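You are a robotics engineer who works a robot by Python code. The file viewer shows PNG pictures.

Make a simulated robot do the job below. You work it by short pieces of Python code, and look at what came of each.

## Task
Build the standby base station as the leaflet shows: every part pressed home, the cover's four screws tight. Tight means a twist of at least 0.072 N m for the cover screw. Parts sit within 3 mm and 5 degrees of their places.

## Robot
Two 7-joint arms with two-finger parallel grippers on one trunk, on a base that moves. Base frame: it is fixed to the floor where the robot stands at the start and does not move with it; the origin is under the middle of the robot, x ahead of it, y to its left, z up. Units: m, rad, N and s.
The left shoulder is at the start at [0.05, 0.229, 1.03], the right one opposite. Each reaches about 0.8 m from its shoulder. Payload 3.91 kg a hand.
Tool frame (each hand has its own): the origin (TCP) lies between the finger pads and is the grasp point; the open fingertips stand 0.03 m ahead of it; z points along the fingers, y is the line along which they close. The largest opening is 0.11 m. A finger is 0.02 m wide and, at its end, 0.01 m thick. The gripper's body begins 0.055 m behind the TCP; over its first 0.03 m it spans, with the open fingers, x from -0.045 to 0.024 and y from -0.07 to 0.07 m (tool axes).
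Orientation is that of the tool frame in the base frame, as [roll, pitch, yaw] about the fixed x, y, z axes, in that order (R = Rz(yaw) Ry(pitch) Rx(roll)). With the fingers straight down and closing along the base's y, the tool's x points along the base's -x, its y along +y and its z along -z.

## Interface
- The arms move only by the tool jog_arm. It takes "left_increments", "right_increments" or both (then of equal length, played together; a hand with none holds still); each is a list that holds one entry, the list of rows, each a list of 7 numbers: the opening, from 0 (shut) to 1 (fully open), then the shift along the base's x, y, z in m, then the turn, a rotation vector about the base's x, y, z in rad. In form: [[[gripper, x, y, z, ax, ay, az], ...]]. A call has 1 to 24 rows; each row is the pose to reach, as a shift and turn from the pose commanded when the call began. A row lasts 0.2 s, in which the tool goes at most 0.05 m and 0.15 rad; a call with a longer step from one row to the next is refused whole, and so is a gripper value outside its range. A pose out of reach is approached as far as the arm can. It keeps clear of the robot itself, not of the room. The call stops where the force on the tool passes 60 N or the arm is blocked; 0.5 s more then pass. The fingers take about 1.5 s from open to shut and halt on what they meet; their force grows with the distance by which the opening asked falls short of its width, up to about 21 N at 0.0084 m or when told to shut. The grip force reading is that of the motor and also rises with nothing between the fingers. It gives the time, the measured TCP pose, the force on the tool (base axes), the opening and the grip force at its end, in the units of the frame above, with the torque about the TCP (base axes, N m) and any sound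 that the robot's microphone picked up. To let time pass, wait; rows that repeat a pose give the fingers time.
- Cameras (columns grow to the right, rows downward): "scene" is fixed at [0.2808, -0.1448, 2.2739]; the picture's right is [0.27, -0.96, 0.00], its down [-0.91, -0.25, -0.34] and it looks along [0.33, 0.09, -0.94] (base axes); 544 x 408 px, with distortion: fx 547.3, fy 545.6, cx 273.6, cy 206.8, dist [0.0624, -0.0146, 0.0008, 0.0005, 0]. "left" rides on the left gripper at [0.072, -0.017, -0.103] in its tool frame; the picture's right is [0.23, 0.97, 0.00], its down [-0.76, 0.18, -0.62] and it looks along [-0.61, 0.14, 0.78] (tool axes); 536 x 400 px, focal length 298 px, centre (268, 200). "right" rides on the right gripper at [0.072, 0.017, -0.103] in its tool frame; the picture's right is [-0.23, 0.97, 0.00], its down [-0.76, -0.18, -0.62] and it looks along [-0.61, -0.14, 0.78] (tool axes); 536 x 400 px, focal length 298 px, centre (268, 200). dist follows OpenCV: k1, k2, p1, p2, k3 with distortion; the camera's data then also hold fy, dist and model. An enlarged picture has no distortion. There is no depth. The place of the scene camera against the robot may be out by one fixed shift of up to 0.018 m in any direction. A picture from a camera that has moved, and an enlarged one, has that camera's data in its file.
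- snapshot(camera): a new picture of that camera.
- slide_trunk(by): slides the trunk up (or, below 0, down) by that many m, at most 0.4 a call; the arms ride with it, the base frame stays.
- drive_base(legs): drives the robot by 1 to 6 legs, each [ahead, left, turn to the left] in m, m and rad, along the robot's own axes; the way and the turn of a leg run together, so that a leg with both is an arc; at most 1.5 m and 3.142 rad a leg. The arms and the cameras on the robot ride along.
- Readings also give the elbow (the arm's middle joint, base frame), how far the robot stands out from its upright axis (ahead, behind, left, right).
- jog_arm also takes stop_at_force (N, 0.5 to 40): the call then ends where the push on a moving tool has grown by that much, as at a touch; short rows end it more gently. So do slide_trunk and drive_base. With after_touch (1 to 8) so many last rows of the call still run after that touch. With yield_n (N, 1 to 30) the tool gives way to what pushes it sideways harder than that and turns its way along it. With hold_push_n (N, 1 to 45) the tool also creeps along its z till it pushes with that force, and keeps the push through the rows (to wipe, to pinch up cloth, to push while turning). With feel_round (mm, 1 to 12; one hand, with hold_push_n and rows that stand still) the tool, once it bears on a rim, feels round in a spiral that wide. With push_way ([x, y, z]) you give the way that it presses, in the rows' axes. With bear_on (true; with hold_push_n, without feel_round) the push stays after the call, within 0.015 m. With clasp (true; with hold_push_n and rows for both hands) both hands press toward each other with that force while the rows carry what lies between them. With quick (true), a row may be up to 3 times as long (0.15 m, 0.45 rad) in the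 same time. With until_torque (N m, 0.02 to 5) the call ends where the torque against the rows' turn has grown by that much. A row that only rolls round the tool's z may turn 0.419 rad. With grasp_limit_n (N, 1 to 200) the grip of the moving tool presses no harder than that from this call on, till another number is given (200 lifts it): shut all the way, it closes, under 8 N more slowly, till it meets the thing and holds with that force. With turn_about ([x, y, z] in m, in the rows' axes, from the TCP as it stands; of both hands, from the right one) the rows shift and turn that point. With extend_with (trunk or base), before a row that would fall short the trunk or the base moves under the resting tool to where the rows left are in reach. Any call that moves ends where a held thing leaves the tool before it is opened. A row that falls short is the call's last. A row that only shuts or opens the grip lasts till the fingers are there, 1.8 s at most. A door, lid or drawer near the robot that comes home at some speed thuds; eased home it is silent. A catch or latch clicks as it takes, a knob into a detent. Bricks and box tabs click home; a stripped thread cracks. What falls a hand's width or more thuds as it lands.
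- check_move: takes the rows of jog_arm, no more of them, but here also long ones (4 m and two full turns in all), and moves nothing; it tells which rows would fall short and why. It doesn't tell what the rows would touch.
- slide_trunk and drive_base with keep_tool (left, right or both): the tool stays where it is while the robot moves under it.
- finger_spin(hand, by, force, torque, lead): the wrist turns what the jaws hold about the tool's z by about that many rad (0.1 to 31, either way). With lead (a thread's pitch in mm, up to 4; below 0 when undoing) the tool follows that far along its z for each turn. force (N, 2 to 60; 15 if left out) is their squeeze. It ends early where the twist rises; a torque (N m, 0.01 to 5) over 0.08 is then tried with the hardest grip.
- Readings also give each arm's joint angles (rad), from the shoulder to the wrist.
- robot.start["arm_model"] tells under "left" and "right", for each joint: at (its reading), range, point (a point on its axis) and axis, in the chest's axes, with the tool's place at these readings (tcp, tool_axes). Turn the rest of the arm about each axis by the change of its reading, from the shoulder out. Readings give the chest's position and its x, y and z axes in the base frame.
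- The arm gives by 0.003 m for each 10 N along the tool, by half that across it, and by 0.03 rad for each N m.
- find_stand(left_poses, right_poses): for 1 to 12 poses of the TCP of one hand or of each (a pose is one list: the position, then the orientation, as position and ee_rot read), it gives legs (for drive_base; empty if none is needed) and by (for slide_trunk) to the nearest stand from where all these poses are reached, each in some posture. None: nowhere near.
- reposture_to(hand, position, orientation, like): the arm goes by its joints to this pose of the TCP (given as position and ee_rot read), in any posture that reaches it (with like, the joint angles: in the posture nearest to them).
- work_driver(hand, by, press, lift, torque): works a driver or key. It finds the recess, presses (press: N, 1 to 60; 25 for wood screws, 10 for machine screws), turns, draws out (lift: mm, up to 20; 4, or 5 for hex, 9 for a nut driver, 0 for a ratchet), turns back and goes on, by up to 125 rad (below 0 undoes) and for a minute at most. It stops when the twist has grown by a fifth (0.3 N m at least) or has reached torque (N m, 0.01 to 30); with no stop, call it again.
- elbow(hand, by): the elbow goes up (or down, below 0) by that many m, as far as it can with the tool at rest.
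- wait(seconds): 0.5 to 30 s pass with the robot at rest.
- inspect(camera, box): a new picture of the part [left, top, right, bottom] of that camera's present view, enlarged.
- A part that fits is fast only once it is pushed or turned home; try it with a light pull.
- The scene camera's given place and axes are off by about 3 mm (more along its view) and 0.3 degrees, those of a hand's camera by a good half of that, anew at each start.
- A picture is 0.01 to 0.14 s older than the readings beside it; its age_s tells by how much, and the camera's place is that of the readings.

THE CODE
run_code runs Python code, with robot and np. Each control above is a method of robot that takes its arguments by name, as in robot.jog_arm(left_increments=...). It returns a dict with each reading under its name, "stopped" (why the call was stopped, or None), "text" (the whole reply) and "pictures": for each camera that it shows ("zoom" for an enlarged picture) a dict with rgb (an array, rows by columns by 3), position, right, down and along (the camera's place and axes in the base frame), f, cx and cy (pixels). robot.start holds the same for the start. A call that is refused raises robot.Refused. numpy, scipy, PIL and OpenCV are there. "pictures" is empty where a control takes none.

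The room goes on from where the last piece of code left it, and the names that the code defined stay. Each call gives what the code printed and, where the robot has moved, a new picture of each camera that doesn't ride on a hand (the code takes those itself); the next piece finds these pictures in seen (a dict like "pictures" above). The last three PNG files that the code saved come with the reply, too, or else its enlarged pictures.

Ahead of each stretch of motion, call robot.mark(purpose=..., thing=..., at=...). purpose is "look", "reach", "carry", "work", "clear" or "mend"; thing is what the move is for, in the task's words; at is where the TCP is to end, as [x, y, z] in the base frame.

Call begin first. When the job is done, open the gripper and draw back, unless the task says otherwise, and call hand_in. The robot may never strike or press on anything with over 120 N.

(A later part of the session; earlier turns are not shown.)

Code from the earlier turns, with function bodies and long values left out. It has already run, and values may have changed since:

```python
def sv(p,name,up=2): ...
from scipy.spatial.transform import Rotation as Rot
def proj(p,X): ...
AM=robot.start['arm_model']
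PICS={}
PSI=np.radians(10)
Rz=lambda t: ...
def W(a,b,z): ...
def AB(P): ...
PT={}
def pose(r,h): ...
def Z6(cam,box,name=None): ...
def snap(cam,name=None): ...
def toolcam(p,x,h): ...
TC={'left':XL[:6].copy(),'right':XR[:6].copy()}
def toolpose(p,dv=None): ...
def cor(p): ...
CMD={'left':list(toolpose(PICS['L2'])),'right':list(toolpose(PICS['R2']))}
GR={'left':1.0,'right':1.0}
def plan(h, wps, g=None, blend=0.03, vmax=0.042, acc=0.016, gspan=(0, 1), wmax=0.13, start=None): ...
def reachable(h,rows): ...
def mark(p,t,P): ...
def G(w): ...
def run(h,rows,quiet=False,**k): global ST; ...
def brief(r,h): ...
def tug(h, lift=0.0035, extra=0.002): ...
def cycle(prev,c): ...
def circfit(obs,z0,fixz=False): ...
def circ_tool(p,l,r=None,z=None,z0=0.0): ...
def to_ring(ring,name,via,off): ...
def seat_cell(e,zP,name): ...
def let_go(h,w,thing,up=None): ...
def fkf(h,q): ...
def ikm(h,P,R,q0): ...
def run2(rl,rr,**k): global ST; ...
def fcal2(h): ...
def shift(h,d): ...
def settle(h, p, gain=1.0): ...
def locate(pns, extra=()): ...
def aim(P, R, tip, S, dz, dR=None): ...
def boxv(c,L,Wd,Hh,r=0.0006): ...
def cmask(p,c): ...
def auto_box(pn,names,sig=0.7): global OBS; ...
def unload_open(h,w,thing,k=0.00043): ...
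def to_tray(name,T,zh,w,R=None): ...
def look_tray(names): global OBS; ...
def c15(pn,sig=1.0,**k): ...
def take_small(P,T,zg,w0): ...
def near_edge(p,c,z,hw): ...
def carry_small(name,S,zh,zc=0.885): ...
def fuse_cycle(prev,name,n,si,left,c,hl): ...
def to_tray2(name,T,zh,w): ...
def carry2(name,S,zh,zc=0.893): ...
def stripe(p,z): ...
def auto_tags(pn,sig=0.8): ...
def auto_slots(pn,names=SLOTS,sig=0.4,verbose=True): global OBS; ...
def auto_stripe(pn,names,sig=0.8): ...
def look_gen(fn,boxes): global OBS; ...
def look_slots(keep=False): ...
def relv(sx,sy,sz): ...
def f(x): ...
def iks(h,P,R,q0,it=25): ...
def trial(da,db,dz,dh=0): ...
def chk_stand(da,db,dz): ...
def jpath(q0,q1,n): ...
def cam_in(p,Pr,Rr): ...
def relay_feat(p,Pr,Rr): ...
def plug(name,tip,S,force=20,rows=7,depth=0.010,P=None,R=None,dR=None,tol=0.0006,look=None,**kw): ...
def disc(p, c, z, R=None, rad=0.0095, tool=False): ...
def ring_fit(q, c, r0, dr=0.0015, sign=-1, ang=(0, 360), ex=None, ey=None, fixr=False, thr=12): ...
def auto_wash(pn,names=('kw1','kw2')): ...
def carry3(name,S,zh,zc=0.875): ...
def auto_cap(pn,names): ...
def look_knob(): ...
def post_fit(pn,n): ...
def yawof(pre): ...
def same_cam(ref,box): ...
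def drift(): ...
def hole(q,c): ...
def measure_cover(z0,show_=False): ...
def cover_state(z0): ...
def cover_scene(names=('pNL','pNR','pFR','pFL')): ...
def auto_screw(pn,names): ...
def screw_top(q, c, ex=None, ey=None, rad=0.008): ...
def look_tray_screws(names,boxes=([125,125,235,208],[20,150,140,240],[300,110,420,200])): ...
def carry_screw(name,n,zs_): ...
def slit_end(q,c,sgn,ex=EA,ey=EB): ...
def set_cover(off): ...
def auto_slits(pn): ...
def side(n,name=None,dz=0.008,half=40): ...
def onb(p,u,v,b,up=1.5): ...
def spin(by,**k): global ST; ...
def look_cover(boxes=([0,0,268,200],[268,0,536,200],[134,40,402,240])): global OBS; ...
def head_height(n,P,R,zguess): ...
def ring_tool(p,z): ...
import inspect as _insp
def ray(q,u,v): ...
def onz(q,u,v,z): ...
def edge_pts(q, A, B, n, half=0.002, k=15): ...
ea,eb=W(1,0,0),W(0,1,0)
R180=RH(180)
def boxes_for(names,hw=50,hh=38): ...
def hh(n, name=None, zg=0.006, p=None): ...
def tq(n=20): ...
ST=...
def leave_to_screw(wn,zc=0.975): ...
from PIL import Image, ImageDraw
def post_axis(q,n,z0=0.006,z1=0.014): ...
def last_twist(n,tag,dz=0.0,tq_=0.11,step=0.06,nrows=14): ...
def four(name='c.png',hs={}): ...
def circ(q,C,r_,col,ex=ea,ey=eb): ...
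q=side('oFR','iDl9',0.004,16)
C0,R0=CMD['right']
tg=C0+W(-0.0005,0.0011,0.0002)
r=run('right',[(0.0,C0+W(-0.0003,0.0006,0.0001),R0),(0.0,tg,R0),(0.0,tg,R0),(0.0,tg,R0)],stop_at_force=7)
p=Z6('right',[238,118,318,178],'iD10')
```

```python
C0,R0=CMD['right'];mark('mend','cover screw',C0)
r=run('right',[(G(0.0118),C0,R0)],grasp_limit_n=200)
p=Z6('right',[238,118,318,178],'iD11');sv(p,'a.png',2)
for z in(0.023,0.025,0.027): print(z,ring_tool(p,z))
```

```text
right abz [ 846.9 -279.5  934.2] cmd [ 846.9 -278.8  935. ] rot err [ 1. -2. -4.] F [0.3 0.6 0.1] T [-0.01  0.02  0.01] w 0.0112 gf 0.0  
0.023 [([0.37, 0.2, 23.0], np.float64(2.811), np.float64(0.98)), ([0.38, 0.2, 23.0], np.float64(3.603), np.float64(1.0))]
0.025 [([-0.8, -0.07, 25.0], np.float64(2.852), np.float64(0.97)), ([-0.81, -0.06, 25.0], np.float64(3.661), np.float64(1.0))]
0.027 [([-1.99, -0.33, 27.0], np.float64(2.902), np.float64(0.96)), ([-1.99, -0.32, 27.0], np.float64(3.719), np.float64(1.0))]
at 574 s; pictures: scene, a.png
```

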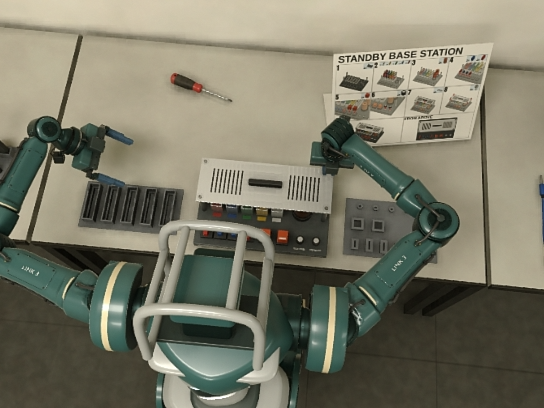

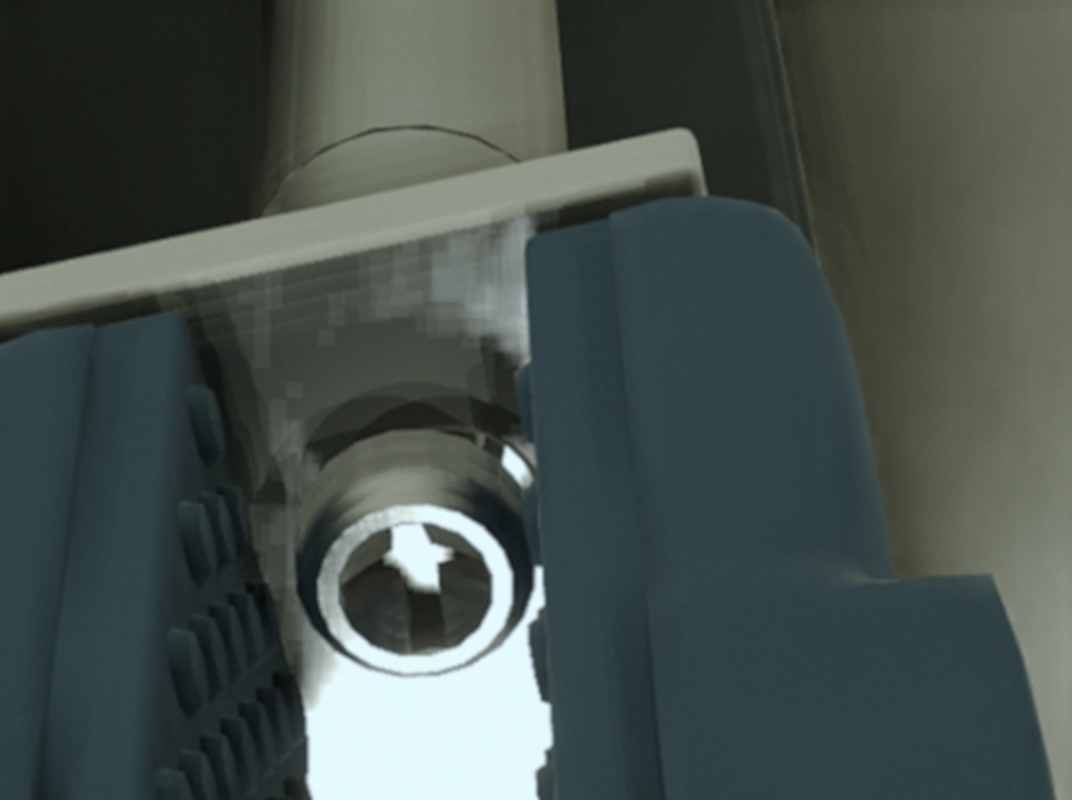

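```python
C0,R0=CMD['right'];tg=C0+[0,0,0.0016];mark('work','cover screw',tg-[0,0,0.0015])
r=run('right',[(GR['right'],tg,R0),(GR['right'],tg,R0),(0.0,tg,R0)])
r=run('right',[(0.0,tg,R0)]*3,hold_push_n=2.5)
z_=r['right_position'][2];ld=float(np.clip((z_-0.0004-0.9348)*1000/2,0.15,0.8));print('lead',ld)
p0=hh('FR','s4a',zg=0.007)
r=spin(12.6,force=15,lead=round(ld,2))
p=hh('FR','s4b',zg=0.006);Image.fromarray(np.hstack([p0['rgb'],p['rgb']])).save('a.png')
p=Z6('right',[238,118,318,178],'s4c');sv(p,'b.png',1)
for z in(0.025,0.027): print(z,ring_tool(p,z))
```

```text
right abz [ 846.  -277.6  937.6] cmd [ 846.9 -278.8  936.6] rot err [ 1. -2. -4.] F [-0.  -0.6 -0.1] T [-0.04  0.03  0.01] w 0.0081 gf 21.3  
right abz [ 845.9 -277.6  937.6] cmd [ 846.9 -278.8  936.6] rot err [-1. -5. -2.] F [-0.1 -0.6  3.5] T [-0.05  0.02  0.  ] w 0.008 gf 20.8  
lead 0.8
FR score -0.13 slope [-0.57  0.17] edge 858.87 +- 0.00 head top by edge 6.97 by axis 8.58 tips 4.89
right abz [ 846.1 -278.4  936.1] cmd [ 846.1 -278.4  936.1] rot err [0. 0. 0.] F [-0.6 -0.3 -0.2] T [0.   0.   0.01] w 0.0148 gf 0.0  ['fingers rolled: 12.601', 'strokes: 6']
yaw [0.005 0.005 3.094] t 617.9
FR score 1.40 slope [-0.57  0.15] edge 858.87 +- 0.77 head top by edge 6.47 by axis 5.06 tips 3.88
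0.025 [([1.85, 0.27, 25.0], np.float64(2.783), np.float64(1.0)), ([1.86, 0.28, 25.0], np.float64(3.584), np.float64(1.0))]
0.027 [([0.71, 0.02, 27.0], np.float64(2.828), np.float64(1.0)), ([0.72, 0.02, 27.0], np.float64(3.643), np.float64(1.0))]
at 618 s; pictures: scene, a.png, b.png
```

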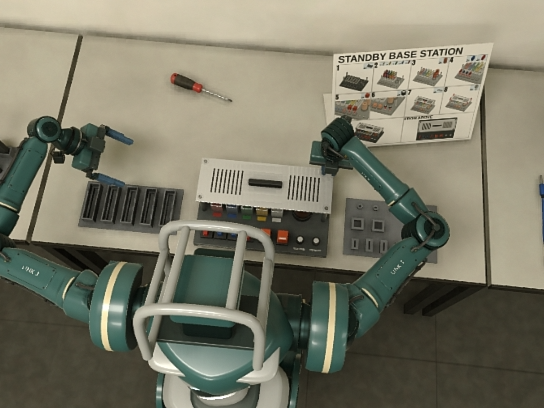

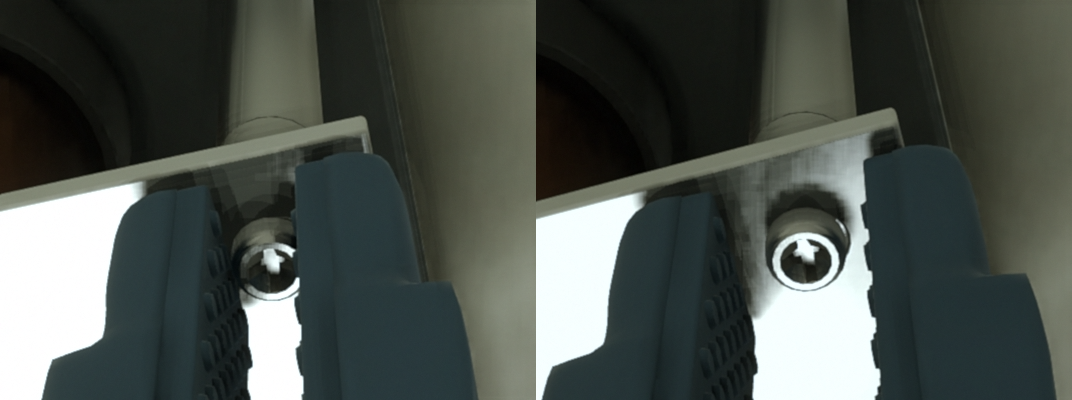

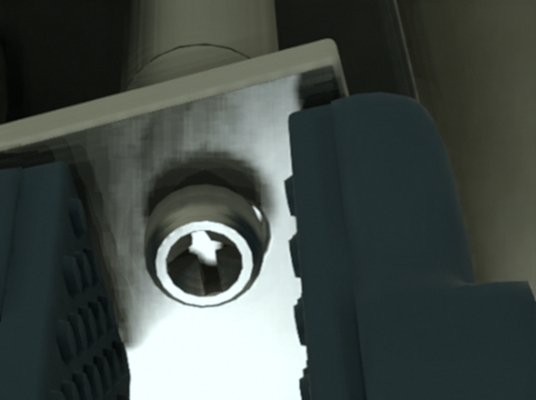

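```python
print(robot.start['text'][:1500])
p=Z6('left',[0,0,200,150],'body');sv(p,'a.png',2)
p=Z6('scene',[160,60,250,128],'drv');q=cor(p)
def drv_outline(p):
    q=cor(p);im=p['rgb'].astype(float);bg=np.median(im.reshape(-1,3),0);return q
print(np.round(AB(q['position']),3))
sv(p,'b.png',2)
sv(PICS['S0'],'c.png',2)
```

```text
time: 0.0
left_position: [0.3734, 0.1837, 1.0805]
left_ee_rot: [3.141, -0.001, 3.14]
left_force: [-0.2, -0.2, 1.2]
left_ft_torque: [0.01, -0.03, -0.03]
left_gripper_width: 0.1101
left_grasp_force: 0.1
left_joint angles: [2.002, 0.759, -1.306, 1.82, 2.056, -2.011, 1.215]
left_elbow: [0.2641, 0.4259, 1.1324]
right_position: [0.4539, -0.2661, 1.0951]
right_ee_rot: [-3.141, 0.0, -3.142]
right_force: [-0.4, -0.2, 0.2]
right_ft_torque: [0.0, 0.0, 0.0]
right_gripper_width: 0.11
right_grasp_force: 0.0
right_joint angles: [2.122, 0.798, -1.553, 1.47, -1.204, 2.011, -2.384]
right_elbow: [0.2464, -0.4396, 1.1499]
trunk travel left (down, up): [-0.25, 0.253]
robot x, y, heading: [-0.0004, 0.002, -0.0]
stands out: [0.502, 0.295, 0.496, 0.5]
chest position: [0.0, -0.0002, 1.0298]
chest axes: [[1.0, 0.0, 0.0], [0.0, 1.0, 0.0], [0.0, 0.0, 1.0]]
[ 0.245 -0.186  2.264]
at 618 s; pictures: a.png, b.png, c.png
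```

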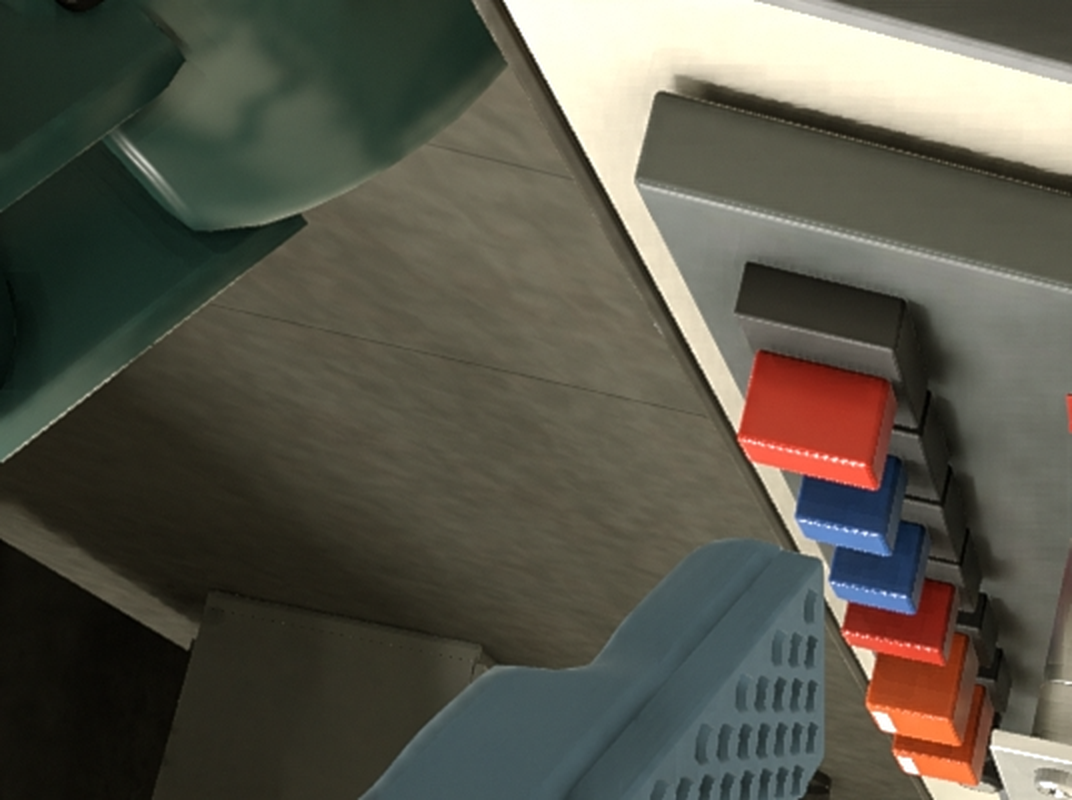

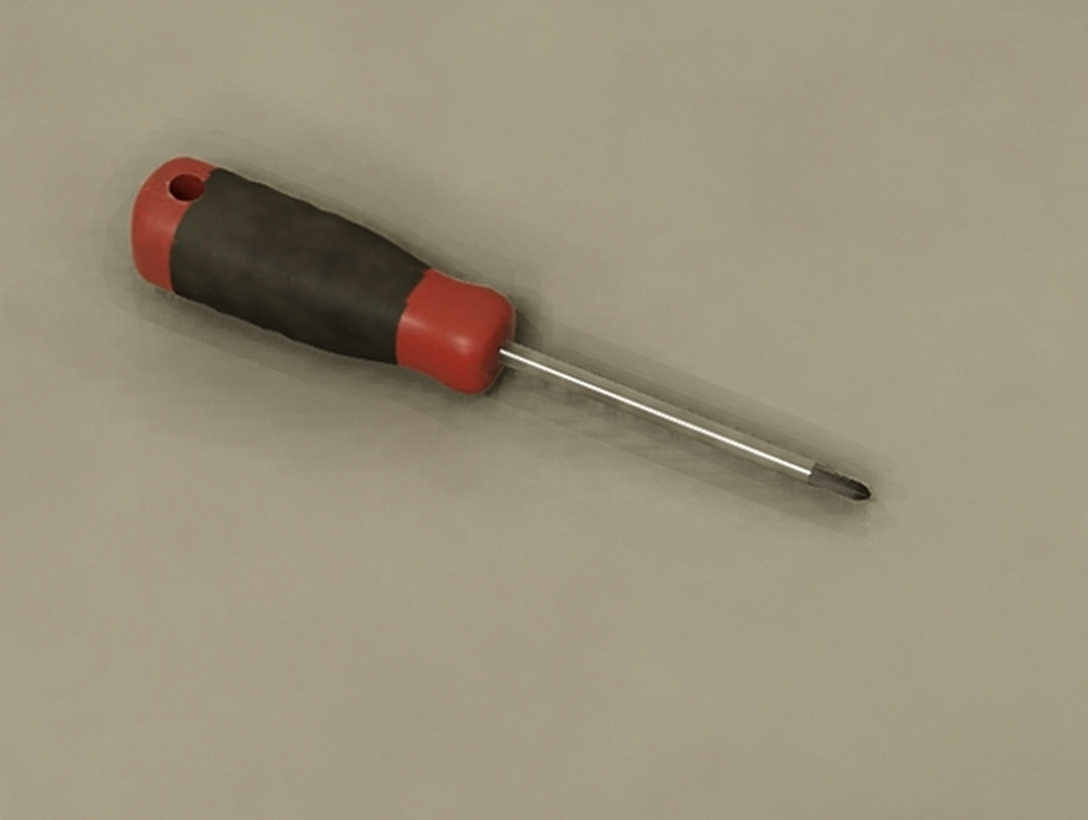

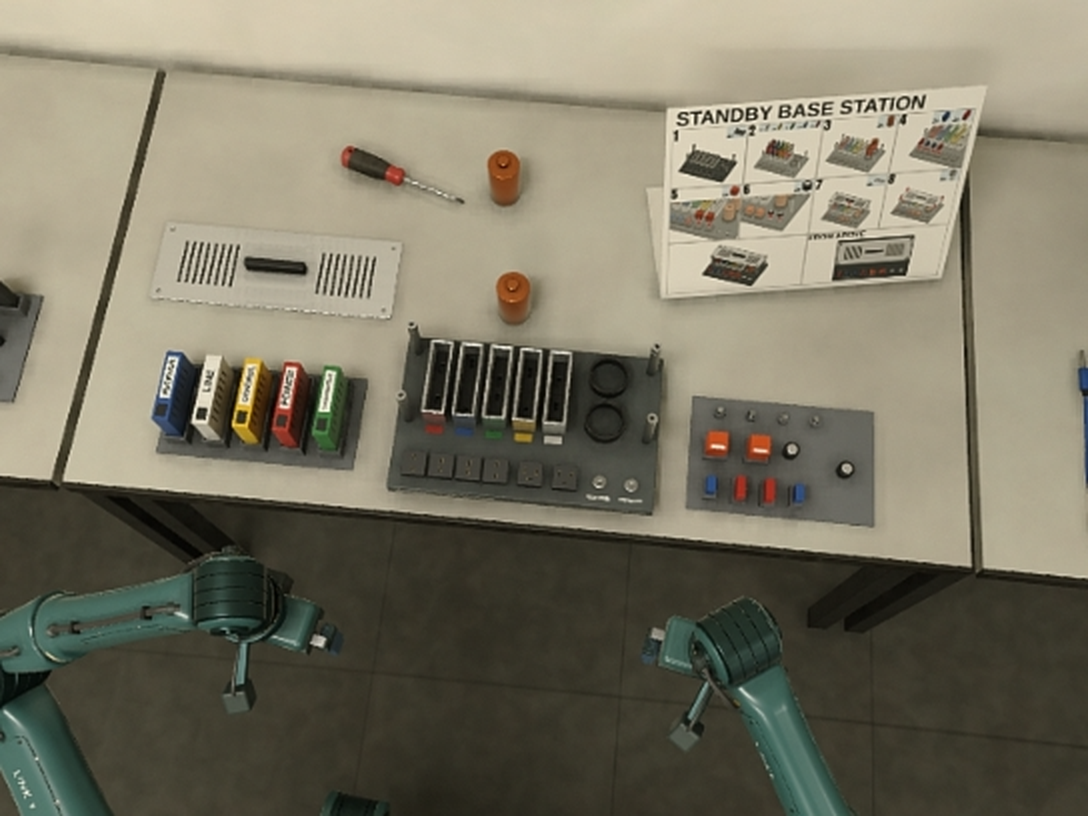

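```python
q=cor(PICS['body']);o=AB(q['position']);print('cam',np.round(o,3))
for uv in((2,459),(150,342),(305,220),(200,231),(112,137),(185,62),(505,65),(400,165)):
    d=AB(ray(q,uv[0]/2,uv[1]/2));print(uv,'az',round(np.degrees(np.arctan2(d[1],d[0])),1),[np.round(o+d*(b_-o[1])/d[1],3).tolist() for b_ in(0.03,-0.066,-0.16)])
print('chest',np.round(AB(ST['chest position']),3))
q=cor(PICS['drv'])
pts={'tip':(871,492),'neck':(503,352),'end':(134,218),'w1a':(216,168),'w1b':(172,292),'w2a':(340,215),'w2b':(295,345),'w3a':(428,268),'w3b':(396,365),'w4a':(500,291),'w4b':(468,393),'sa':(660,400),'sb':(652,422)}
for k,uv in pts.items():
    print(k,[np.round(AB(onz(q,uv[0]/2-0.25,uv[1]/2-0.25,z))*1000,1).tolist() for z in(0.785,0.797)])
pl=snap('left');u,v=proj(cor(pl),W(1.12,0.05,0.79));print(u,v)
p=Z6('left',[446,80,536,148],'drvl');sv(p,'a.png',2)
```

```text
cam [0.783 0.395 0.996]
(2, 459) az -126.3 [[0.514, 0.03, 0.875], [0.444, -0.066, 0.844], [0.375, -0.16, 0.813]]
(150, 342) az -124.1 [[0.535, 0.03, 0.843], [0.47, -0.066, 0.803], [0.407, -0.16, 0.764]]
(305, 220) az -121.6 [[0.558, 0.03, 0.808], [0.499, -0.066, 0.758], [0.442, -0.16, 0.71]]
(200, 231) az -123.7 [[0.539, 0.03, 0.816], [0.475, -0.066, 0.769], [0.412, -0.16, 0.722]]
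(112, 137) az -126.0 [[0.517, 0.03, 0.799], [0.447, -0.066, 0.748], [0.379, -0.16, 0.697]]
(185, 62) az -125.0 [[0.527, 0.03, 0.778], [0.46, -0.066, 0.721], [0.394, -0.16, 0.665]]
(505, 65) az -117.9 [[0.589, 0.03, 0.76], [0.539, -0.066, 0.698], [0.489, -0.16, 0.638]]
(400, 165) az -119.7 [[0.574, 0.03, 0.79], [0.519, -0.066, 0.736], [0.465, -0.16, 0.683]]
chest [ 0.357 -0.066  1.122]
tip [[1109.2, 24.6, 785.0], [1102.2, 22.9, 797.0]]
neck [[1140.9, 124.1, 785.0], [1133.6, 121.6, 797.0]]
end [[1171.3, 225.3, 785.0], [1163.8, 221.9, 797.0]]
w1a [[1188.4, 206.4, 785.0], [1180.7, 203.2, 797.0]]
w1b [[1150.2, 211.9, 785.0], [1142.9, 208.7, 797.0]]
w2a [[1177.4, 172.1, 785.0], [1169.9, 169.2, 797.0]]
w2b [[1137.7, 177.8, 785.0], [1130.5, 174.9, 797.0]]
w3a [[1163.8, 147.0, 785.0], [1156.4, 144.3, 797.0]]
w3b [[1134.4, 151.0, 785.0], [1127.2, 148.3, 797.0]]
w4a [[1158.8, 127.4, 785.0], [1151.4, 124.9, 797.0]]
w4b [[1128.0, 131.3, 785.0], [1120.8, 128.8, 797.0]]
sa [[1130.7, 81.9, 785.0], [1123.6, 79.7, 797.0]]
sb [[1124.1, 83.1, 785.0], [1117.0, 80.9, 797.0]]
487.65002407020177 123.50150587769348
at 618 s; pictures: a.png
```

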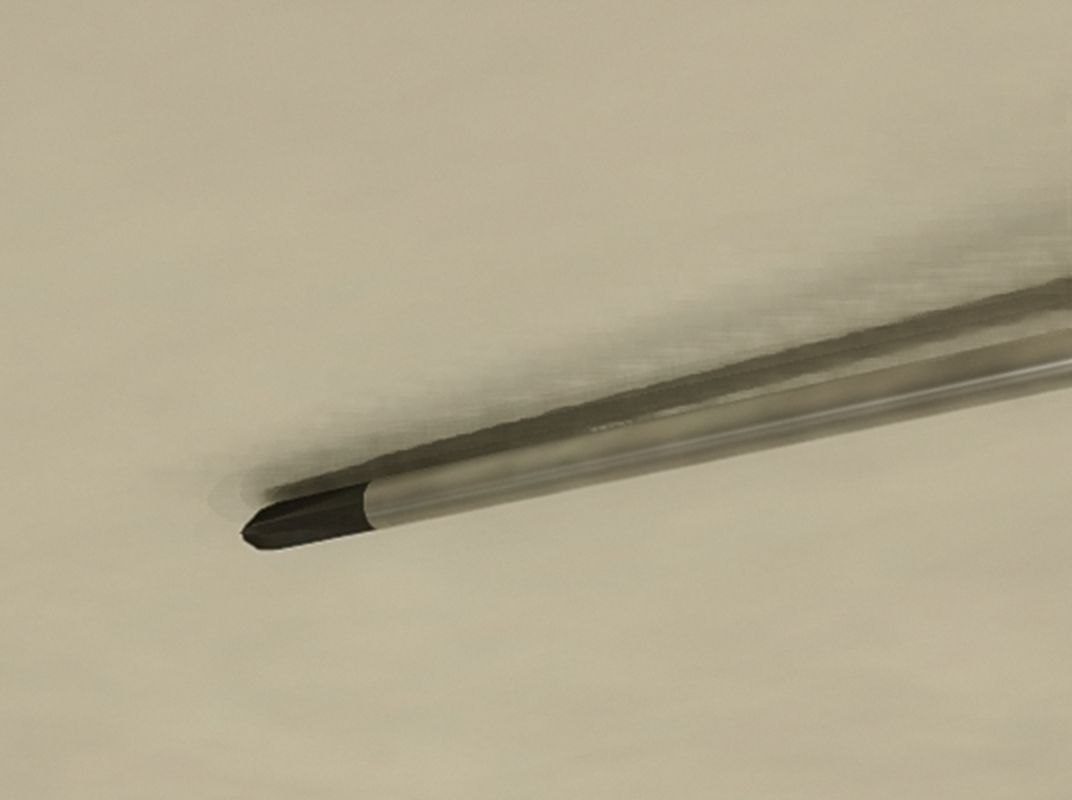

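```python
import types
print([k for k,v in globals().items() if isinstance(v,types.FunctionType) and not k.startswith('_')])
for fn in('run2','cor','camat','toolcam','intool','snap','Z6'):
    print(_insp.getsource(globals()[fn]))
def tri(obs):
    A=np.zeros((3,3));b=np.zeros(3)
    for q,u,v in obs:
        d=ray(q,u,v);d/=np.linalg.norm(d);M=np.eye(3)-np.outer(d,d);A+=M;b+=M@np.array(q['position'])
    X=np.linalg.solve(A,b);return X,[round(float(np.linalg.norm(np.cross(X-q['position'],ray(q,u,v)/np.linalg.norm(ray(q,u,v)))))*1000,2) for q,u,v in obs]
X,e=tri([(cor(PICS['drv']),871/2-0.25,492/2-0.25),(cor(PICS['drvl']),242/2-0.25,533/2-0.25)]);print('tip',np.round(AB(X)*1000,1),e)
```

```text
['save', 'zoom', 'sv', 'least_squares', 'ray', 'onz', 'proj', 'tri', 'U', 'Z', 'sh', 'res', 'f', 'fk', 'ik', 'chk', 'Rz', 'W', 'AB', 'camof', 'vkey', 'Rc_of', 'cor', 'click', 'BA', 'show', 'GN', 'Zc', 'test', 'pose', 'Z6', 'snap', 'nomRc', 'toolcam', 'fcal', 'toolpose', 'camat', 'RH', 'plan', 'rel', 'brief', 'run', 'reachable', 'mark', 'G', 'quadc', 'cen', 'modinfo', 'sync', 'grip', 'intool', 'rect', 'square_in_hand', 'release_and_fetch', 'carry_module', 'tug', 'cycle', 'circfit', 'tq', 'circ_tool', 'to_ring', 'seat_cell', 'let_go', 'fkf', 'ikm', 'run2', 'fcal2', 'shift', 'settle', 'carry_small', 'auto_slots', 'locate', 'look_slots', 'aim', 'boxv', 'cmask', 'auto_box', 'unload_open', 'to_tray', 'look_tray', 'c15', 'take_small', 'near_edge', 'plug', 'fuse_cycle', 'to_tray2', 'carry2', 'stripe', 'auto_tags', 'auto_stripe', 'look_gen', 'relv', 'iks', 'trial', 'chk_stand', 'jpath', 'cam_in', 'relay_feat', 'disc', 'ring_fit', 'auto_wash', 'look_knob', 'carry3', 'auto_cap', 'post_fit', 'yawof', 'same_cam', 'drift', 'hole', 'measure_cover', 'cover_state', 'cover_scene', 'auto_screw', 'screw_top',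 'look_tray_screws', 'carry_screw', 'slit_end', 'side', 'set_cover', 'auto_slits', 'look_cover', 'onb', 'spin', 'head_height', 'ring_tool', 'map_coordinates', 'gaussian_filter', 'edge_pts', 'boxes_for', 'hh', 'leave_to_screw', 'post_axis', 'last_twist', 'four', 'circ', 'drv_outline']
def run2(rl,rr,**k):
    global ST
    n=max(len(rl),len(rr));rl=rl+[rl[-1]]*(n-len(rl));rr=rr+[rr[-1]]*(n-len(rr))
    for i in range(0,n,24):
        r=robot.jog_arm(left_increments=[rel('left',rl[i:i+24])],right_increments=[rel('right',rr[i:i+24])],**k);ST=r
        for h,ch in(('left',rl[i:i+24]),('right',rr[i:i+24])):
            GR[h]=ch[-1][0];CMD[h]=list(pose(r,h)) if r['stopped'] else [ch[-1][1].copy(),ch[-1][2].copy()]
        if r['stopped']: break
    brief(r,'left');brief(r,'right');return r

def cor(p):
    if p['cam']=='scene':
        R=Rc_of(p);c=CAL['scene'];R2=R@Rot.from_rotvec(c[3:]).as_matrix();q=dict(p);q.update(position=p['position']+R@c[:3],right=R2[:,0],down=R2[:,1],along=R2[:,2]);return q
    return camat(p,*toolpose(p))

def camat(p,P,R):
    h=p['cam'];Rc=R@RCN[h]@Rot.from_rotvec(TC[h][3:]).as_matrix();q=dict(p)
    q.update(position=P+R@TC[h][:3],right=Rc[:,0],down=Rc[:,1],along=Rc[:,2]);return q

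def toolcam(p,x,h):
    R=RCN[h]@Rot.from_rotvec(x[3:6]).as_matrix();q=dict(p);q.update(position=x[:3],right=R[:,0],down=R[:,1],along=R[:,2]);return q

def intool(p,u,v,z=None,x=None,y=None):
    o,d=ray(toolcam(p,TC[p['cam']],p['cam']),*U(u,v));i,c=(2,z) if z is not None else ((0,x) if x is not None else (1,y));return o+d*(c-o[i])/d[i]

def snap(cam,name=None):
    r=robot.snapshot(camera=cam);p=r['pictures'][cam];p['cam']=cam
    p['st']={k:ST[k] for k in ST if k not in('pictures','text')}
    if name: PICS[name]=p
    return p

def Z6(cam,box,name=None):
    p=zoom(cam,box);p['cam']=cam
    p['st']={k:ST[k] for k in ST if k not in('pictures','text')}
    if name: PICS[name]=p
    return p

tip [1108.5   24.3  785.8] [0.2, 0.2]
at 618 s; pictures: none, as the robot has not moved
```

```python
def intool(p,u,v,z=None,x=None,y=None):
    q=toolcam(p,TC[p['cam']],p['cam']);o=np.array(q['position']);d=ray(q,u,v);i,c=(2,z) if z is not None else ((0,x) if x is not None else (1,y));return o+d*(c-o[i])/d[i]
def unit(v): v=np.array(v,float);return v/np.linalg.norm(v)
DT=X.copy();DE=unit(W(1.162,0.221,0.800)-DT);print('axis',np.round(AB(DE),3),'len',np.linalg.norm(W(1.162,0.221,0.800)-DT))
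DT0,DE0=DT.copy(),DE.copy()
def Rxz(x,z):
    x=unit(x);z=unit(z-x*(np.array(z)@x));return np.c_[x,np.cross(z,x),z]
def Rzx(z,x):
    z=unit(z);x=unit(x-z*(np.array(x)@z));return np.c_[x,np.cross(z,x),z]
SG=0.118;ZG=0.0235
def pick_pose(lam):
    n=unit(np.cross(DE,[0,0,1.]));R=Rxz(DE,np.array([0,0,-1.])*np.cos(lam)+n*np.sin(lam));return DT+SG*DE-R[:,2]*ZG,R
def hand_poses(Gp,az,al):
    u=W(np.cos(az),np.sin(az),0);e=u*np.sin(al)+np.array([0,0,np.cos(al)]);Rl=Rxz(e,u*np.cos(al)-np.array([0,0,np.sin(al)]))
    xr=np.cross([0,0,1.],u);xr*=np.sign(xr@ea);Rr=Rzx(-e,xr)
    return (Gp-Rl[:,2]*ZG,Rl),(Gp+e*(0.171-SG),Rr),e
def follow(h,rows,st,q):
    c=W(*st[:3]);Rb_=Rz(PSI+np.radians(st[3]));rg=np.array(AM[h]['range']);mm=(9,0,0);em=0
    for i,(g_,P_,R_) in enumerate(rows):
        q,e=iks(h,Rb_.T@(P_-c),Rb_.T@R_,q,it=12);m=np.minimum(q-rg[:,0],rg[:,1]-q);em=max(em,e)
        if m.min()<mm[0]: mm=(round(float(m.min()),2),int(m.argmin())+1,i)
    return q,mm,round(em*1000,1)
def ride(P,R,st):
    c0_=np.array(ST['chest position']);ax=np.array(ST['chest axes'])[0];d=Rz(PSI+np.radians(st[3])-np.arctan2(ax[1],ax[0]));return W(*st[:3])+d@(P-c0_),d@R
def via_yaw(P0,R0,P1,R1,sign):
    # a middle pose, so that the long turn goes the wanted way round
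    rv=Rot.from_matrix(R1@R0.T).as_rotvec();an=np.linalg.norm(rv)
    if np.sign(rv[2])!=sign: rv=rv/an*(an-2*np.pi)
    return Rot.from_rotvec(rv/2).as_matrix()@R0
for st in((0.387,0.07,1.122,-28),(0.387,0.05,1.122,-22),(0.39,0.08,1.122,-18),(0.39,0.10,1.122,-24)):
  for lam in(10,):
    print('stand',st,'lean',lam)
    ql=np.array(ST['left_joint angles']);qr=np.array(ST['right_joint angles'])
    L0=ride(*CMD['left'],st);Pg,Rg=pick_pose(np.radians(lam))
    ql,m,e=follow('left',plan('left',[(Pg-Rg[:,2]*0.06,Rg),(Pg,Rg)],start=L0),st,ql);print('  pick',np.round(ql,2),m,e)
    for Gp,az,al in((W(0.86,0.14,1.0),-90,35),(W(0.86,0.14,1.0),-70,35),(W(0.93,0.10,0.99),-70,30)):
        (Pl,Rl),(Pr,Rr),e_=hand_poses(Gp,np.radians(az),np.radians(al));Pu=Pg+[0,0,0.05]
        q2,m,e=follow('left',plan('left',[(Pu,Rg),((Pu+Pl)/2+[0,0,0.04],via_yaw(Pu,Rg,Pl,Rl,-1)),(Pl,Rl)],start=(Pg,Rg)),st,ql);print('  hand',np.round(AB(Gp),2),az,al,'L',np.round(q2,2),m,e)
        R0_=ride(CMD['right'][0]+[0,0,0.06],CMD['right'][1],st)
        q3,m,e=follow('right',plan('right',[(Pr+e_*0.1,Rr),(Pr,Rr)],start=R0_),st,qr);print('       R',np.round(q3,2),m,e)
    Pp,Rp=Pr,Rr
    for n in('FL','NR','FR','NL'):
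        Pn=PT['p'+n]+[0,0,0.0072+0.171];q3,m,e=follow('right',plan('right',[(Pp+[0,0,0.04],Rp),(Pn+[0,0,0.04],R180),(Pn,R180)],start=(Pp,Rp)),st,q3);Pp,Rp=Pn,R180;print('  ',n,np.round(q3,2),m,e)
```

```text
axis [0.262 0.963 0.069] len 0.20429171285117723
stand (0.387, 0.07, 1.122, -28) lean 10
  pick [ 1.34  0.64 -1.52  0.72  1.39 -1.23 -1.23] (0.58, 6, 0) 0.0
  hand [0.86 0.14 1.  ] -90 35 L [ 3.3   2.43 -2.65  2.14  1.67 -1.74 -3.71] (-0.71, 7, 27) 0.0
       R [ 1.66 -0.32 -1.4   0.92 -1.14  1.31  0.74] (0.08, 2, 17) 0.0
  hand [0.86 0.14 1.  ] -70 35 L [ 2.04  1.87 -1.96  2.37  1.77 -0.78 -3.45] (-0.45, 7, 24) 0.0
       R [ 1.73 -0.68 -1.41  0.15 -0.99  1.67  0.08] (-0.31, 2, 16) 13.0
  hand [0.93 0.1  0.99] -70 30 L [ 1.63  1.6  -1.72  2.13  1.9  -0.49 -3.58] (-0.58, 7, 24) 0.0
       R [ 1.74 -0.75 -1.29 -0.12 -1.22  1.71 -0.11] (-0.35, 2, 18) 63.3
   FL [ 1.91 -0.47 -1.5   0.75 -1.3   1.73  0.76] (-0.4, 2, 4) 51.5
   NR [ 2.05  0.56 -1.78  1.57 -1.17  1.63  0.49] (-0.08, 2, 0) 0.0
   FR [ 1.98  0.22 -1.86  0.99 -1.13  1.64  0.24] (0.31, 6, 3) 0.0
   NL [ 2.21 -0.22 -1.71  1.4  -0.9   1.43  1.04] (0.18, 2, 11) 0.0
stand (0.387, 0.05, 1.122, -22) lean 10
  pick [ 1.36  0.42 -1.53  0.47  1.42 -1.22 -1.38] (0.44, 4, 12) 0.0
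  hand [0.86 0.14 1.  ] -90 35 L [ 3.43  2.45 -2.8   2.06  1.66 -1.76 -3.76] (-1.03, 7, 25) 0.0
       R [ 1.64 -0.22 -1.38  1.04 -1.21  1.28  0.85] (0.16, 6, 0) 0.0
  hand [0.86 0.14 1.  ] -70 35 L [ 2.04  1.73 -2.    2.29  1.86 -0.73 -3.53] (-0.53, 7, 24) 0.0
       R [ 1.69 -0.43 -1.43  0.57 -1.    1.53  0.3 ] (-0.07, 2, 14) 0.0
  hand [0.93 0.1  0.99] -70 30 L [ 0.76  1.44 -0.79  2.05  1.88 -0.6  -3.61] (-0.61, 7, 24) 0.0
       R [ 1.72 -0.65 -1.33 -0.02 -1.19  1.7  -0.02] (-0.24, 2, 17) 49.4
   FL [ 1.94 -0.37 -1.57  0.86 -1.22  1.69  0.87] (-0.28, 2, 3) 38.7
   NR [ 2.09  0.69 -1.81  1.71 -1.16  1.62  0.6 ] (0.02, 2, 0) 0.0
   FR [ 2.03  0.37 -1.88  1.18 -1.13  1.61  0.37] (0.32, 6, 2) 0.0
   NL [ 2.22 -0.17 -1.73  1.45 -0.9   1.42  1.13] (0.23, 2, 11) 0.0
stand (0.39, 0.08, 1.122, -18) lean 10
  pick [ 1.37  0.22 -1.56  0.31  1.45 -1.21 -1.41] (0.14, 4, 11) 11.4
  hand [0.86 0.14 1.  ] -90 35 L [ 0.43  0.62  0.12  2.04  1.58 -1.71 -3.71] (-0.71, 7, 27) 10.0
       R [ 1.6  -0.03 -1.34  1.22 -1.26  1.3   0.92] (0.16, 6, 0) 0.0
  hand [0.86 0.14 1.  ] -70 35 L [ 0.8  -0.22 -2.47 -2.01  3.6  -2.32 -4.15] (-2.05, 4, 23) 9.9
       R [ 1.65 -0.18 -1.41  0.87 -1.04  1.49  0.41] (0.16, 6, 0) 0.0
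  hand [0.93 0.1  0.99] -70 30 L [ 0.81 -0.24 -2.5  -1.75  3.6  -2.03 -4.2 ] (-1.79, 4, 21) 9.9
       R [ 1.71 -0.52 -1.36  0.03 -1.18  1.73 -0.03] (-0.12, 2, 15) 29.7
   FL [ 1.97 -0.16 -1.63  1.08 -1.17  1.64  0.94] (-0.12, 2, 0) 16.5
   NR [ 2.15  0.84 -1.87  1.75 -1.18  1.65  0.55] (0.23, 2, 0) 0.0
   FR [ 2.06  0.53 -1.92  1.26 -1.15  1.62  0.35] (0.3, 6, 2) 0.0
   NL [ 2.23 -0.01 -1.77  1.6  -0.9   1.39  1.16] (0.34, 6, 1) 0.0
stand (0.39, 0.1, 1.122, -24) lean 10
  pick [ 1.36  0.37 -1.54  0.46  1.41 -1.23 -1.31] (0.42, 4, 13) 0.0
  hand [0.86 0.14 1.  ] -90 35 L [ 0.32  0.66  0.24  2.12  1.58 -1.69 -3.66] (-0.75, 7, 25) 0.0
       R [ 1.62 -0.12 -1.36  1.11 -1.2   1.32  0.81] (0.16, 6, 0) 0.0
  hand [0.86 0.14 1.  ] -70 35 L [ 1.61  1.62 -1.61  2.35  1.67 -0.62 -3.26] (-0.26, 7, 24) 0.0
       R [ 1.68 -0.31 -1.44  0.7  -0.99  1.55  0.29] (0.06, 2, 14) 0.0
  hand [0.93 0.1  0.99] -70 30 L [ 1.5   1.4  -1.58  2.1   1.71 -0.47 -3.36] (-0.36, 7, 24) 0.0
       R [ 1.74 -0.66 -1.31 -0.13 -1.22  1.75 -0.15] (-0.26, 2, 16) 44.1
   FL [ 2.4  -0.7   0.28 -0.72 -2.87  1.48  0.25] (-0.76, 4, 9) 30.0
   NR [ 2.52 -0.32 -0.34 -1.35 -2.67  1.28 -0.67] (-1.39, 4, 12) 0.0
   FR [ 2.2  -0.31 -0.45 -0.81 -2.6   1.49 -0.5 ] (-1.38, 4, 0) 0.0
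   NL [ 2.8  -0.56  0.61 -1.28 -2.91  1.25  0.29] (-1.32, 4, 12) 0.0
at 618 s; pictures: none, as the robot has not moved
```

```python
st=(0.387,0.05,1.122,-23)
ql0=np.array(ST['left_joint angles']);qr0=np.array(ST['right_joint angles'])
L0=ride(*CMD['left'],st);Pg,Rg=pick_pose(np.radians(13))
ql,m,e=follow('left',plan('left',[(Pg-Rg[:,2]*0.06,Rg),(Pg,Rg)],start=L0),st,ql0);print('pick',np.round(ql,2),m,e)
R0_=ride(CMD['right'][0]+[0,0,0.06],CMD['right'][1],st)
for Gp,az,al in((W(0.82,0.0,1.05),-100,45),(W(0.82,0.0,1.05),-115,50),(W(0.86,0.03,1.04),-110,55),(W(0.88,0.05,1.02),-120,60),(W(0.84,0.03,1.05),-105,40)):
    (Pl,Rl),(Pr,Rr),e_=hand_poses(Gp,np.radians(az),np.radians(al));Pu=Pg+[0,0,0.05]
    rows=plan('left',[(Pu,Rg),((Pu+Pl)/2+[0,0,0.06],via_yaw(Pu,Rg,Pl,Rl,1)),(Pl,Rl)],start=(Pg,Rg))
    q2,m,e=follow('left',rows,st,ql);print('hand',np.round(AB(Gp),2),az,al,'L',np.round(q2,2),m,e,len(rows))
    q3,m,e=follow('right',plan('right',[(Pr+e_*0.1,Rr),(Pr,Rr)],start=R0_),st,qr0);print('       R',np.round(q3,2),m,e)
Pp,Rp=Pr,Rr
for n in('FL','NR','FR','NL'):
    Pn=PT['p'+n]+[0,0,0.0072+0.171];q3,m,e=follow('right',plan('right',[(Pp+[0,0,0.02],Rp),(Pn+[0,0,0.03],R180),(Pn,R180)],start=(Pp,Rp)),st,q3);Pp,Rp=Pn,R180;print('  ',n,np.round(q3,2),m,e)
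```

```text
pick [ 1.34  0.55 -1.52  0.68  1.37 -1.18 -1.27] (0.59, 6, 1) 0.0
hand [0.82 0.   1.05] -100 45 L [ 1.91  1.13 -1.69  2.07  2.13 -0.95  2.64] (0.17, 6, 14) 0.0 32
       R [ 1.55  0.32 -1.22  1.58 -1.19  1.23  1.03] (0.16, 6, 0) 0.0
hand [0.82 0.   1.05] -115 50 L [ 1.92  1.01 -1.71  1.91  2.28 -1.14  2.35] (0.15, 6, 14) 0.0 30
       R [ 1.49  0.42 -1.21  1.82 -1.43  1.05  1.41] (0.17, 6, 0) 0.0
hand [0.86 0.03 1.04] -110 55 L [ 1.91  1.04 -1.7   1.84  2.19 -1.23  2.37] (0.17, 6, 14) 0.0 30
       R [ 1.42  0.28 -1.2   1.61 -1.37  1.    1.17] (0.17, 6, 0) 0.0
hand [0.88 0.05 1.02] -120 60 L [ 1.88  1.   -1.72  1.71  2.19 -1.37  2.13] (0.18, 6, 15) 0.0 29
       R [ 1.33  0.27 -1.22  1.69 -1.66  0.83  1.45] (0.17, 6, 0) 0.0
hand [0.84 0.03 1.05] -105 40 L [ 1.83  1.21 -1.66  1.97  2.31 -1.01  2.33] (0.11, 6, 14) 0.0 31
       R [ 1.62  0.19 -1.27  1.5  -1.28  1.23  1.18] (0.16, 6, 0) 0.0
   FL [ 1.96 -0.4  -1.59  0.83 -1.19  1.68  0.85] (-0.0, 2, 8) 0.0
   NR [ 2.08  0.66 -1.8   1.69 -1.16  1.62  0.59] (-0.0, 2, 0) 0.0
   FR [ 2.01  0.35 -1.86  1.16 -1.14  1.62  0.36] (0.34, 6, 3) 0.0
   NL [ 2.2  -0.19 -1.71  1.43 -0.92  1.43  1.13] (0.22, 2, 11) 0.0
at 618 s; pictures: none, as the robot has not moved
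```

```python
st=(0.41,0.06,1.122,-19)
q=cor(PICS['S0']) if 'cam' in PICS['S0'] else None
print('table corner',np.round(AB(onz(q,31,242,0.78)),3),'leg',[np.round(AB(onz(q,u/2,v/2,z)),3) for u,v,z in((150,500,0.6),(205,545,0.3),(205,545,0.0))])
L0=ride(*CMD['left'],st);Pg,Rg=pick_pose(np.radians(12))
ql,m,e=follow('left',plan('left',[(Pg-Rg[:,2]*0.06,Rg),(Pg,Rg)],start=L0),st,ql0);print('pick',np.round(ql,2),m,e)
R0_=ride(CMD['right'][0]+[0,0,0.08],CMD['right'][1],st)
GP,AZ,AL=W(0.87,0.04,1.04),np.radians(-110),np.radians(50)
(Pl,Rl),(Pr,Rr),e_=hand_poses(GP,AZ,AL);Pu=Pg+[0,0,0.05]
rows=plan('left',[(Pu,Rg),((Pu+Pl)/2+[0,0,0.06],via_yaw(Pu,Rg,Pl,Rl,1)),(Pl,Rl)],start=(Pg,Rg))
q2,m,e=follow('left',rows,st,ql);print('L',np.round(q2,2),m,e,len(rows))
q3,m,e=follow('right',plan('right',[(Pr+e_*0.1,Rr),(Pr,Rr)],start=R0_),st,qr0);print('R',np.round(q3,2),m,e)
Pp,Rp=Pr,Rr
for n in('FL','NR','FR','NL'):
    Pn=PT['p'+n]+[0,0,0.0072+0.171];q3,m,e=follow('right',plan('right',[(Pp+[0,0,0.02],Rp),(Pn+[0,0,0.03],R180),(Pn,R180)],start=(Pp,Rp)),st,q3);Pp,Rp=Pn,R180;print('  ',n,np.round(q3,2),m,e)
def unride(P,R,st):
    c0_=np.array(ST['chest position']);ax=np.array(ST['chest axes'])[0];d=Rz(PSI+np.radians(st[3])-np.arctan2(ax[1],ax[0])).T;return c0_+d@(P-W(*st[:3])),d@R
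def chk_at(h,rows,st): return reachable(h,[(g_,*unride(P_,R_,st)) for g_,P_,R_ in rows])
print(chk_at('left',plan('left',[(Pg-Rg[:,2]*0.06,Rg),(Pg,Rg)],start=L0),st))
rows=plan('left',[(Pg-Rg[:,2]*0.06,Rg),(Pg,Rg),(Pu,Rg),((Pu+Pl)/2+[0,0,0.06],via_yaw(Pu,Rg,Pl,Rl,1)),(Pl,Rl)],start=L0);print(chk_at('left',rows,st))
for n in('FL','NR','FR','NL'):
    print(n,chk_at('right',plan('right',[(PT['p'+n]+[0,0,0.21],R180),(PT['p'+n]+[0,0,0.178],R180)],start=R0_),st))
print(np.round(AB(unride(Pg-Rg[:,2]*0.06,Rg,st)[0]),3),np.round(AB(R0_[0]),3))
```

```text
table corner [0.606 0.534 0.78 ] leg [array([0.637, 0.477, 0.6  ]), array([0.634, 0.478, 0.3  ]), array([0.694, 0.579, 0.   ])]
pick [ 1.36  0.45 -1.55  0.7   1.36 -1.2  -1.22] (0.59, 6, 0) 0.0
L [ 1.87  0.99 -1.69  1.83  2.26 -1.15  2.3 ] (0.16, 6, 14) 0.0 30
R [ 1.48  0.38 -1.23  1.7  -1.4   1.04  1.3 ] (0.14, 6, 0) 0.0
   FL [ 1.95 -0.2  -1.57  1.13 -1.2   1.66  1.01] (0.2, 2, 11) 0.0
   NR [ 2.11  0.84 -1.79  1.84 -1.18  1.66  0.64] (0.2, 2, 0) 0.0
   FR [ 2.05  0.55 -1.87  1.37 -1.17  1.62  0.44] (0.32, 6, 1) 0.0
   NL [ 2.22 -0.06 -1.72  1.61 -0.92  1.4   1.23] (0.35, 2, 11) 0.0
every row is in reach
every row is in reach
FL every row is in reach
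NR every row is in reach
FR every row is in reach
NL every row is in reach
[1.005 0.237 0.875] [ 0.804 -0.299  1.016]
at 618 s; pictures: scene
```

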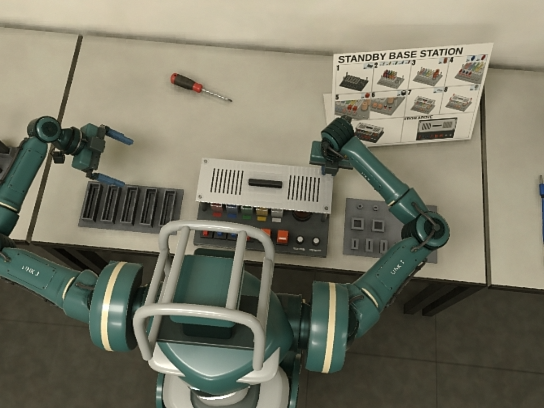

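```python
Pw,Rw=unride(Pr+e_*0.14,Rr,st);Ph,Rh=unride(Pg-Rg[:,2]*0.065,Rg,st);print(np.round(AB(Pw),3),np.round(AB(Ph),3))
C0,R0=CMD['right']
rr=plan('right',[(C0+[0,0,0.05],R0),(Pw,Rw)],g=G(0.06),blend=0.035,gspan=(0.25,0.9),acc=0.013)
rl=plan('left',[(Ph+[0,0,0.03],Rh),(Ph,Rh)],g=G(0.048),blend=0.03,acc=0.013)
print(len(rl),len(rr),reachable('right',rr),reachable('left',rl))
mark('reach','screwdriver',Pg)
r=run2(rl,rr)
def leg_to(st):
    x,y,hd=ST['robot x, y, heading'];c=np.array(ST['chest position']);ax=np.array(ST['chest axes'])[0];h0=np.arctan2(ax[1],ax[0]);th=PSI+np.radians(st[3])-h0
    d=(Rz(-h0)@(W(*st[:3])-c))[:2];V=np.array([[np.sin(th),-(1-np.cos(th))],[1-np.cos(th),np.sin(th)]])/th;return [*map(float,np.linalg.solve(V,d)),float(th)]
if not r['stopped']:
    leg=leg_to(st);print(leg)
    r=robot.drive_base(legs=[leg]);ST=r;print(r['stopped'],np.round(AB(r['chest position']),3),np.degrees(np.arctan2(r['chest axes'][0][1],r['chest axes'][0][0])-PSI))
    for h in('left','right'): CMD[h]=list(pose(r,h));brief(r,h)
    p=snap('left','dl0');sv(p,'a.png',2)
```

```text
[ 0.796 -0.084  1.164] [1.004 0.236 0.88 ]
13 14 every row is in reach every row is in reach
left abz [1001.9  237.9  883.3] cmd [1004.   236.4  880.3] rot err [ 4. -6. -2.] F [ 1.  -0.6  0.7] T [0.03 0.   0.04] w 0.0479 gf 0.2  
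right abz [ 796.1  -84.9 1165.5] cmd [ 795.9  -84.2 1164. ] rot err [-2. -4.  1.] F [0.8 0.1 0.2] T [-0.01 -0.01  0.04] w 0.0594 gf 0.0  
[0.03132605692697151, 0.1339526577549075, -0.3296259623846546]
None [0.41  0.058 1.123] -19.119469048938097
left abz [1120.4  137.1  881.9] cmd [1120.4  137.1  881.9] rot err [0. 0. 0.] F [0.  0.2 0.3] T [-0.03  0.01  0.04] w 0.0479 gf 0.0  
right abz [ 819.3 -100.4 1164.5] cmd [ 819.3 -100.4 1164.5] rot err [0. 0. 0.] F [-0.2 -0.2  0.6] T [ 0.01  0.02 -0.03] w 0.0594 gf 0.1
at 624 s; pictures: scene, a.png
```

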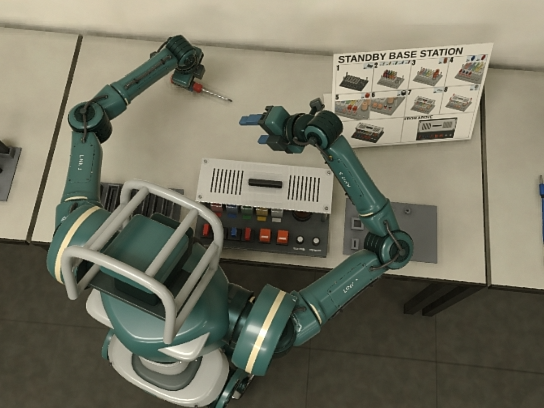

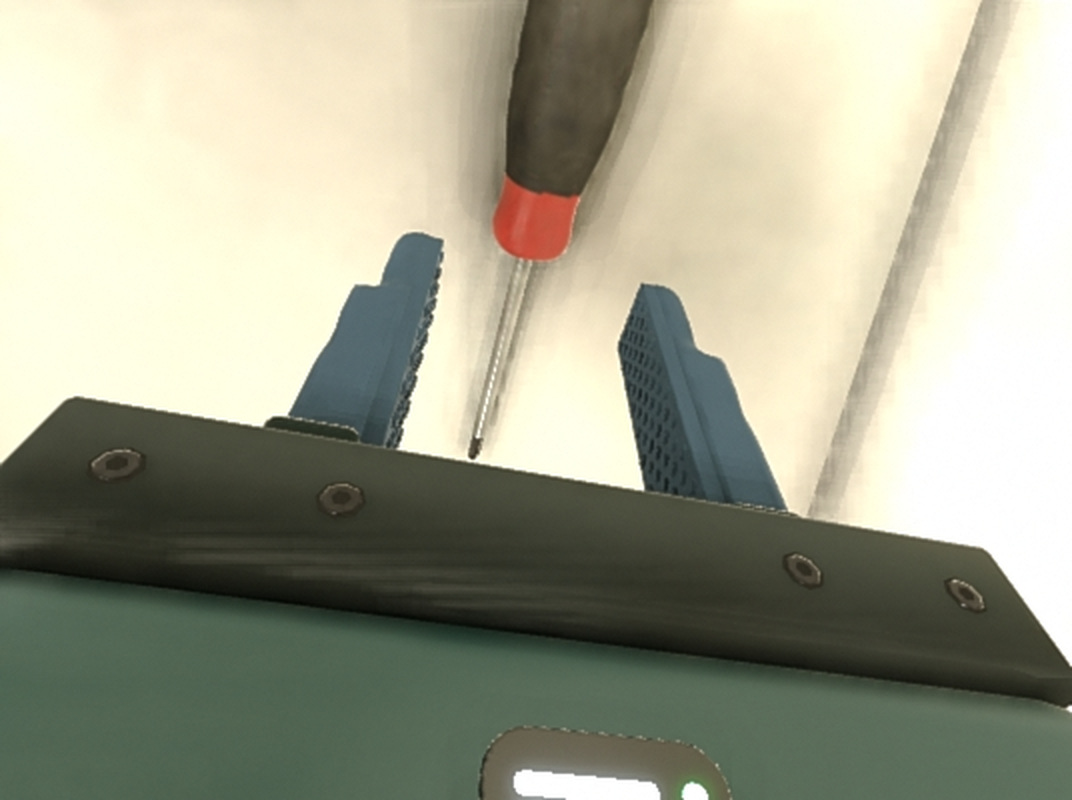

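```python
p=Z6('left',[180,0,380,240],'dl1');q=cor(p)
im=Image.fromarray(p['rgb']).resize((1072,800),Image.BICUBIC);d_=ImageDraw.Draw(im)
def draw_drv(q,T,E,d_,up=2):
    n=unit(np.cross(E,T+0.12*E-np.array(q['position'])))
    for s,r_ in((0,0.002),(0.105,0.012),(0.112,0.0132),(0.130,0.0125),(0.16,0.0165),(0.19,0.0165),(0.205,0.01)):
        c=proj(q,np.array([T+s*E+r_*n,T+s*E-r_*n]));d_.line([(x*up+0.5,y*up+0.5) for x,y in c],fill=(0,90,255))
    c=proj(q,np.array([T,T+0.2*E]));d_.line([(x*up+0.5,y*up+0.5) for x,y in c],fill=(0,200,0))
draw_drv(q,DT,DE,d_);im.save('a.png')
print(np.round(AB(toolpose(p)[0])*1000,1),np.round(AB(Pg)*1000,1))
```

```text
[1120.8  137.4  881.7] [1134.3  137.7  817. ]
at 624 s; pictures: a.png
```

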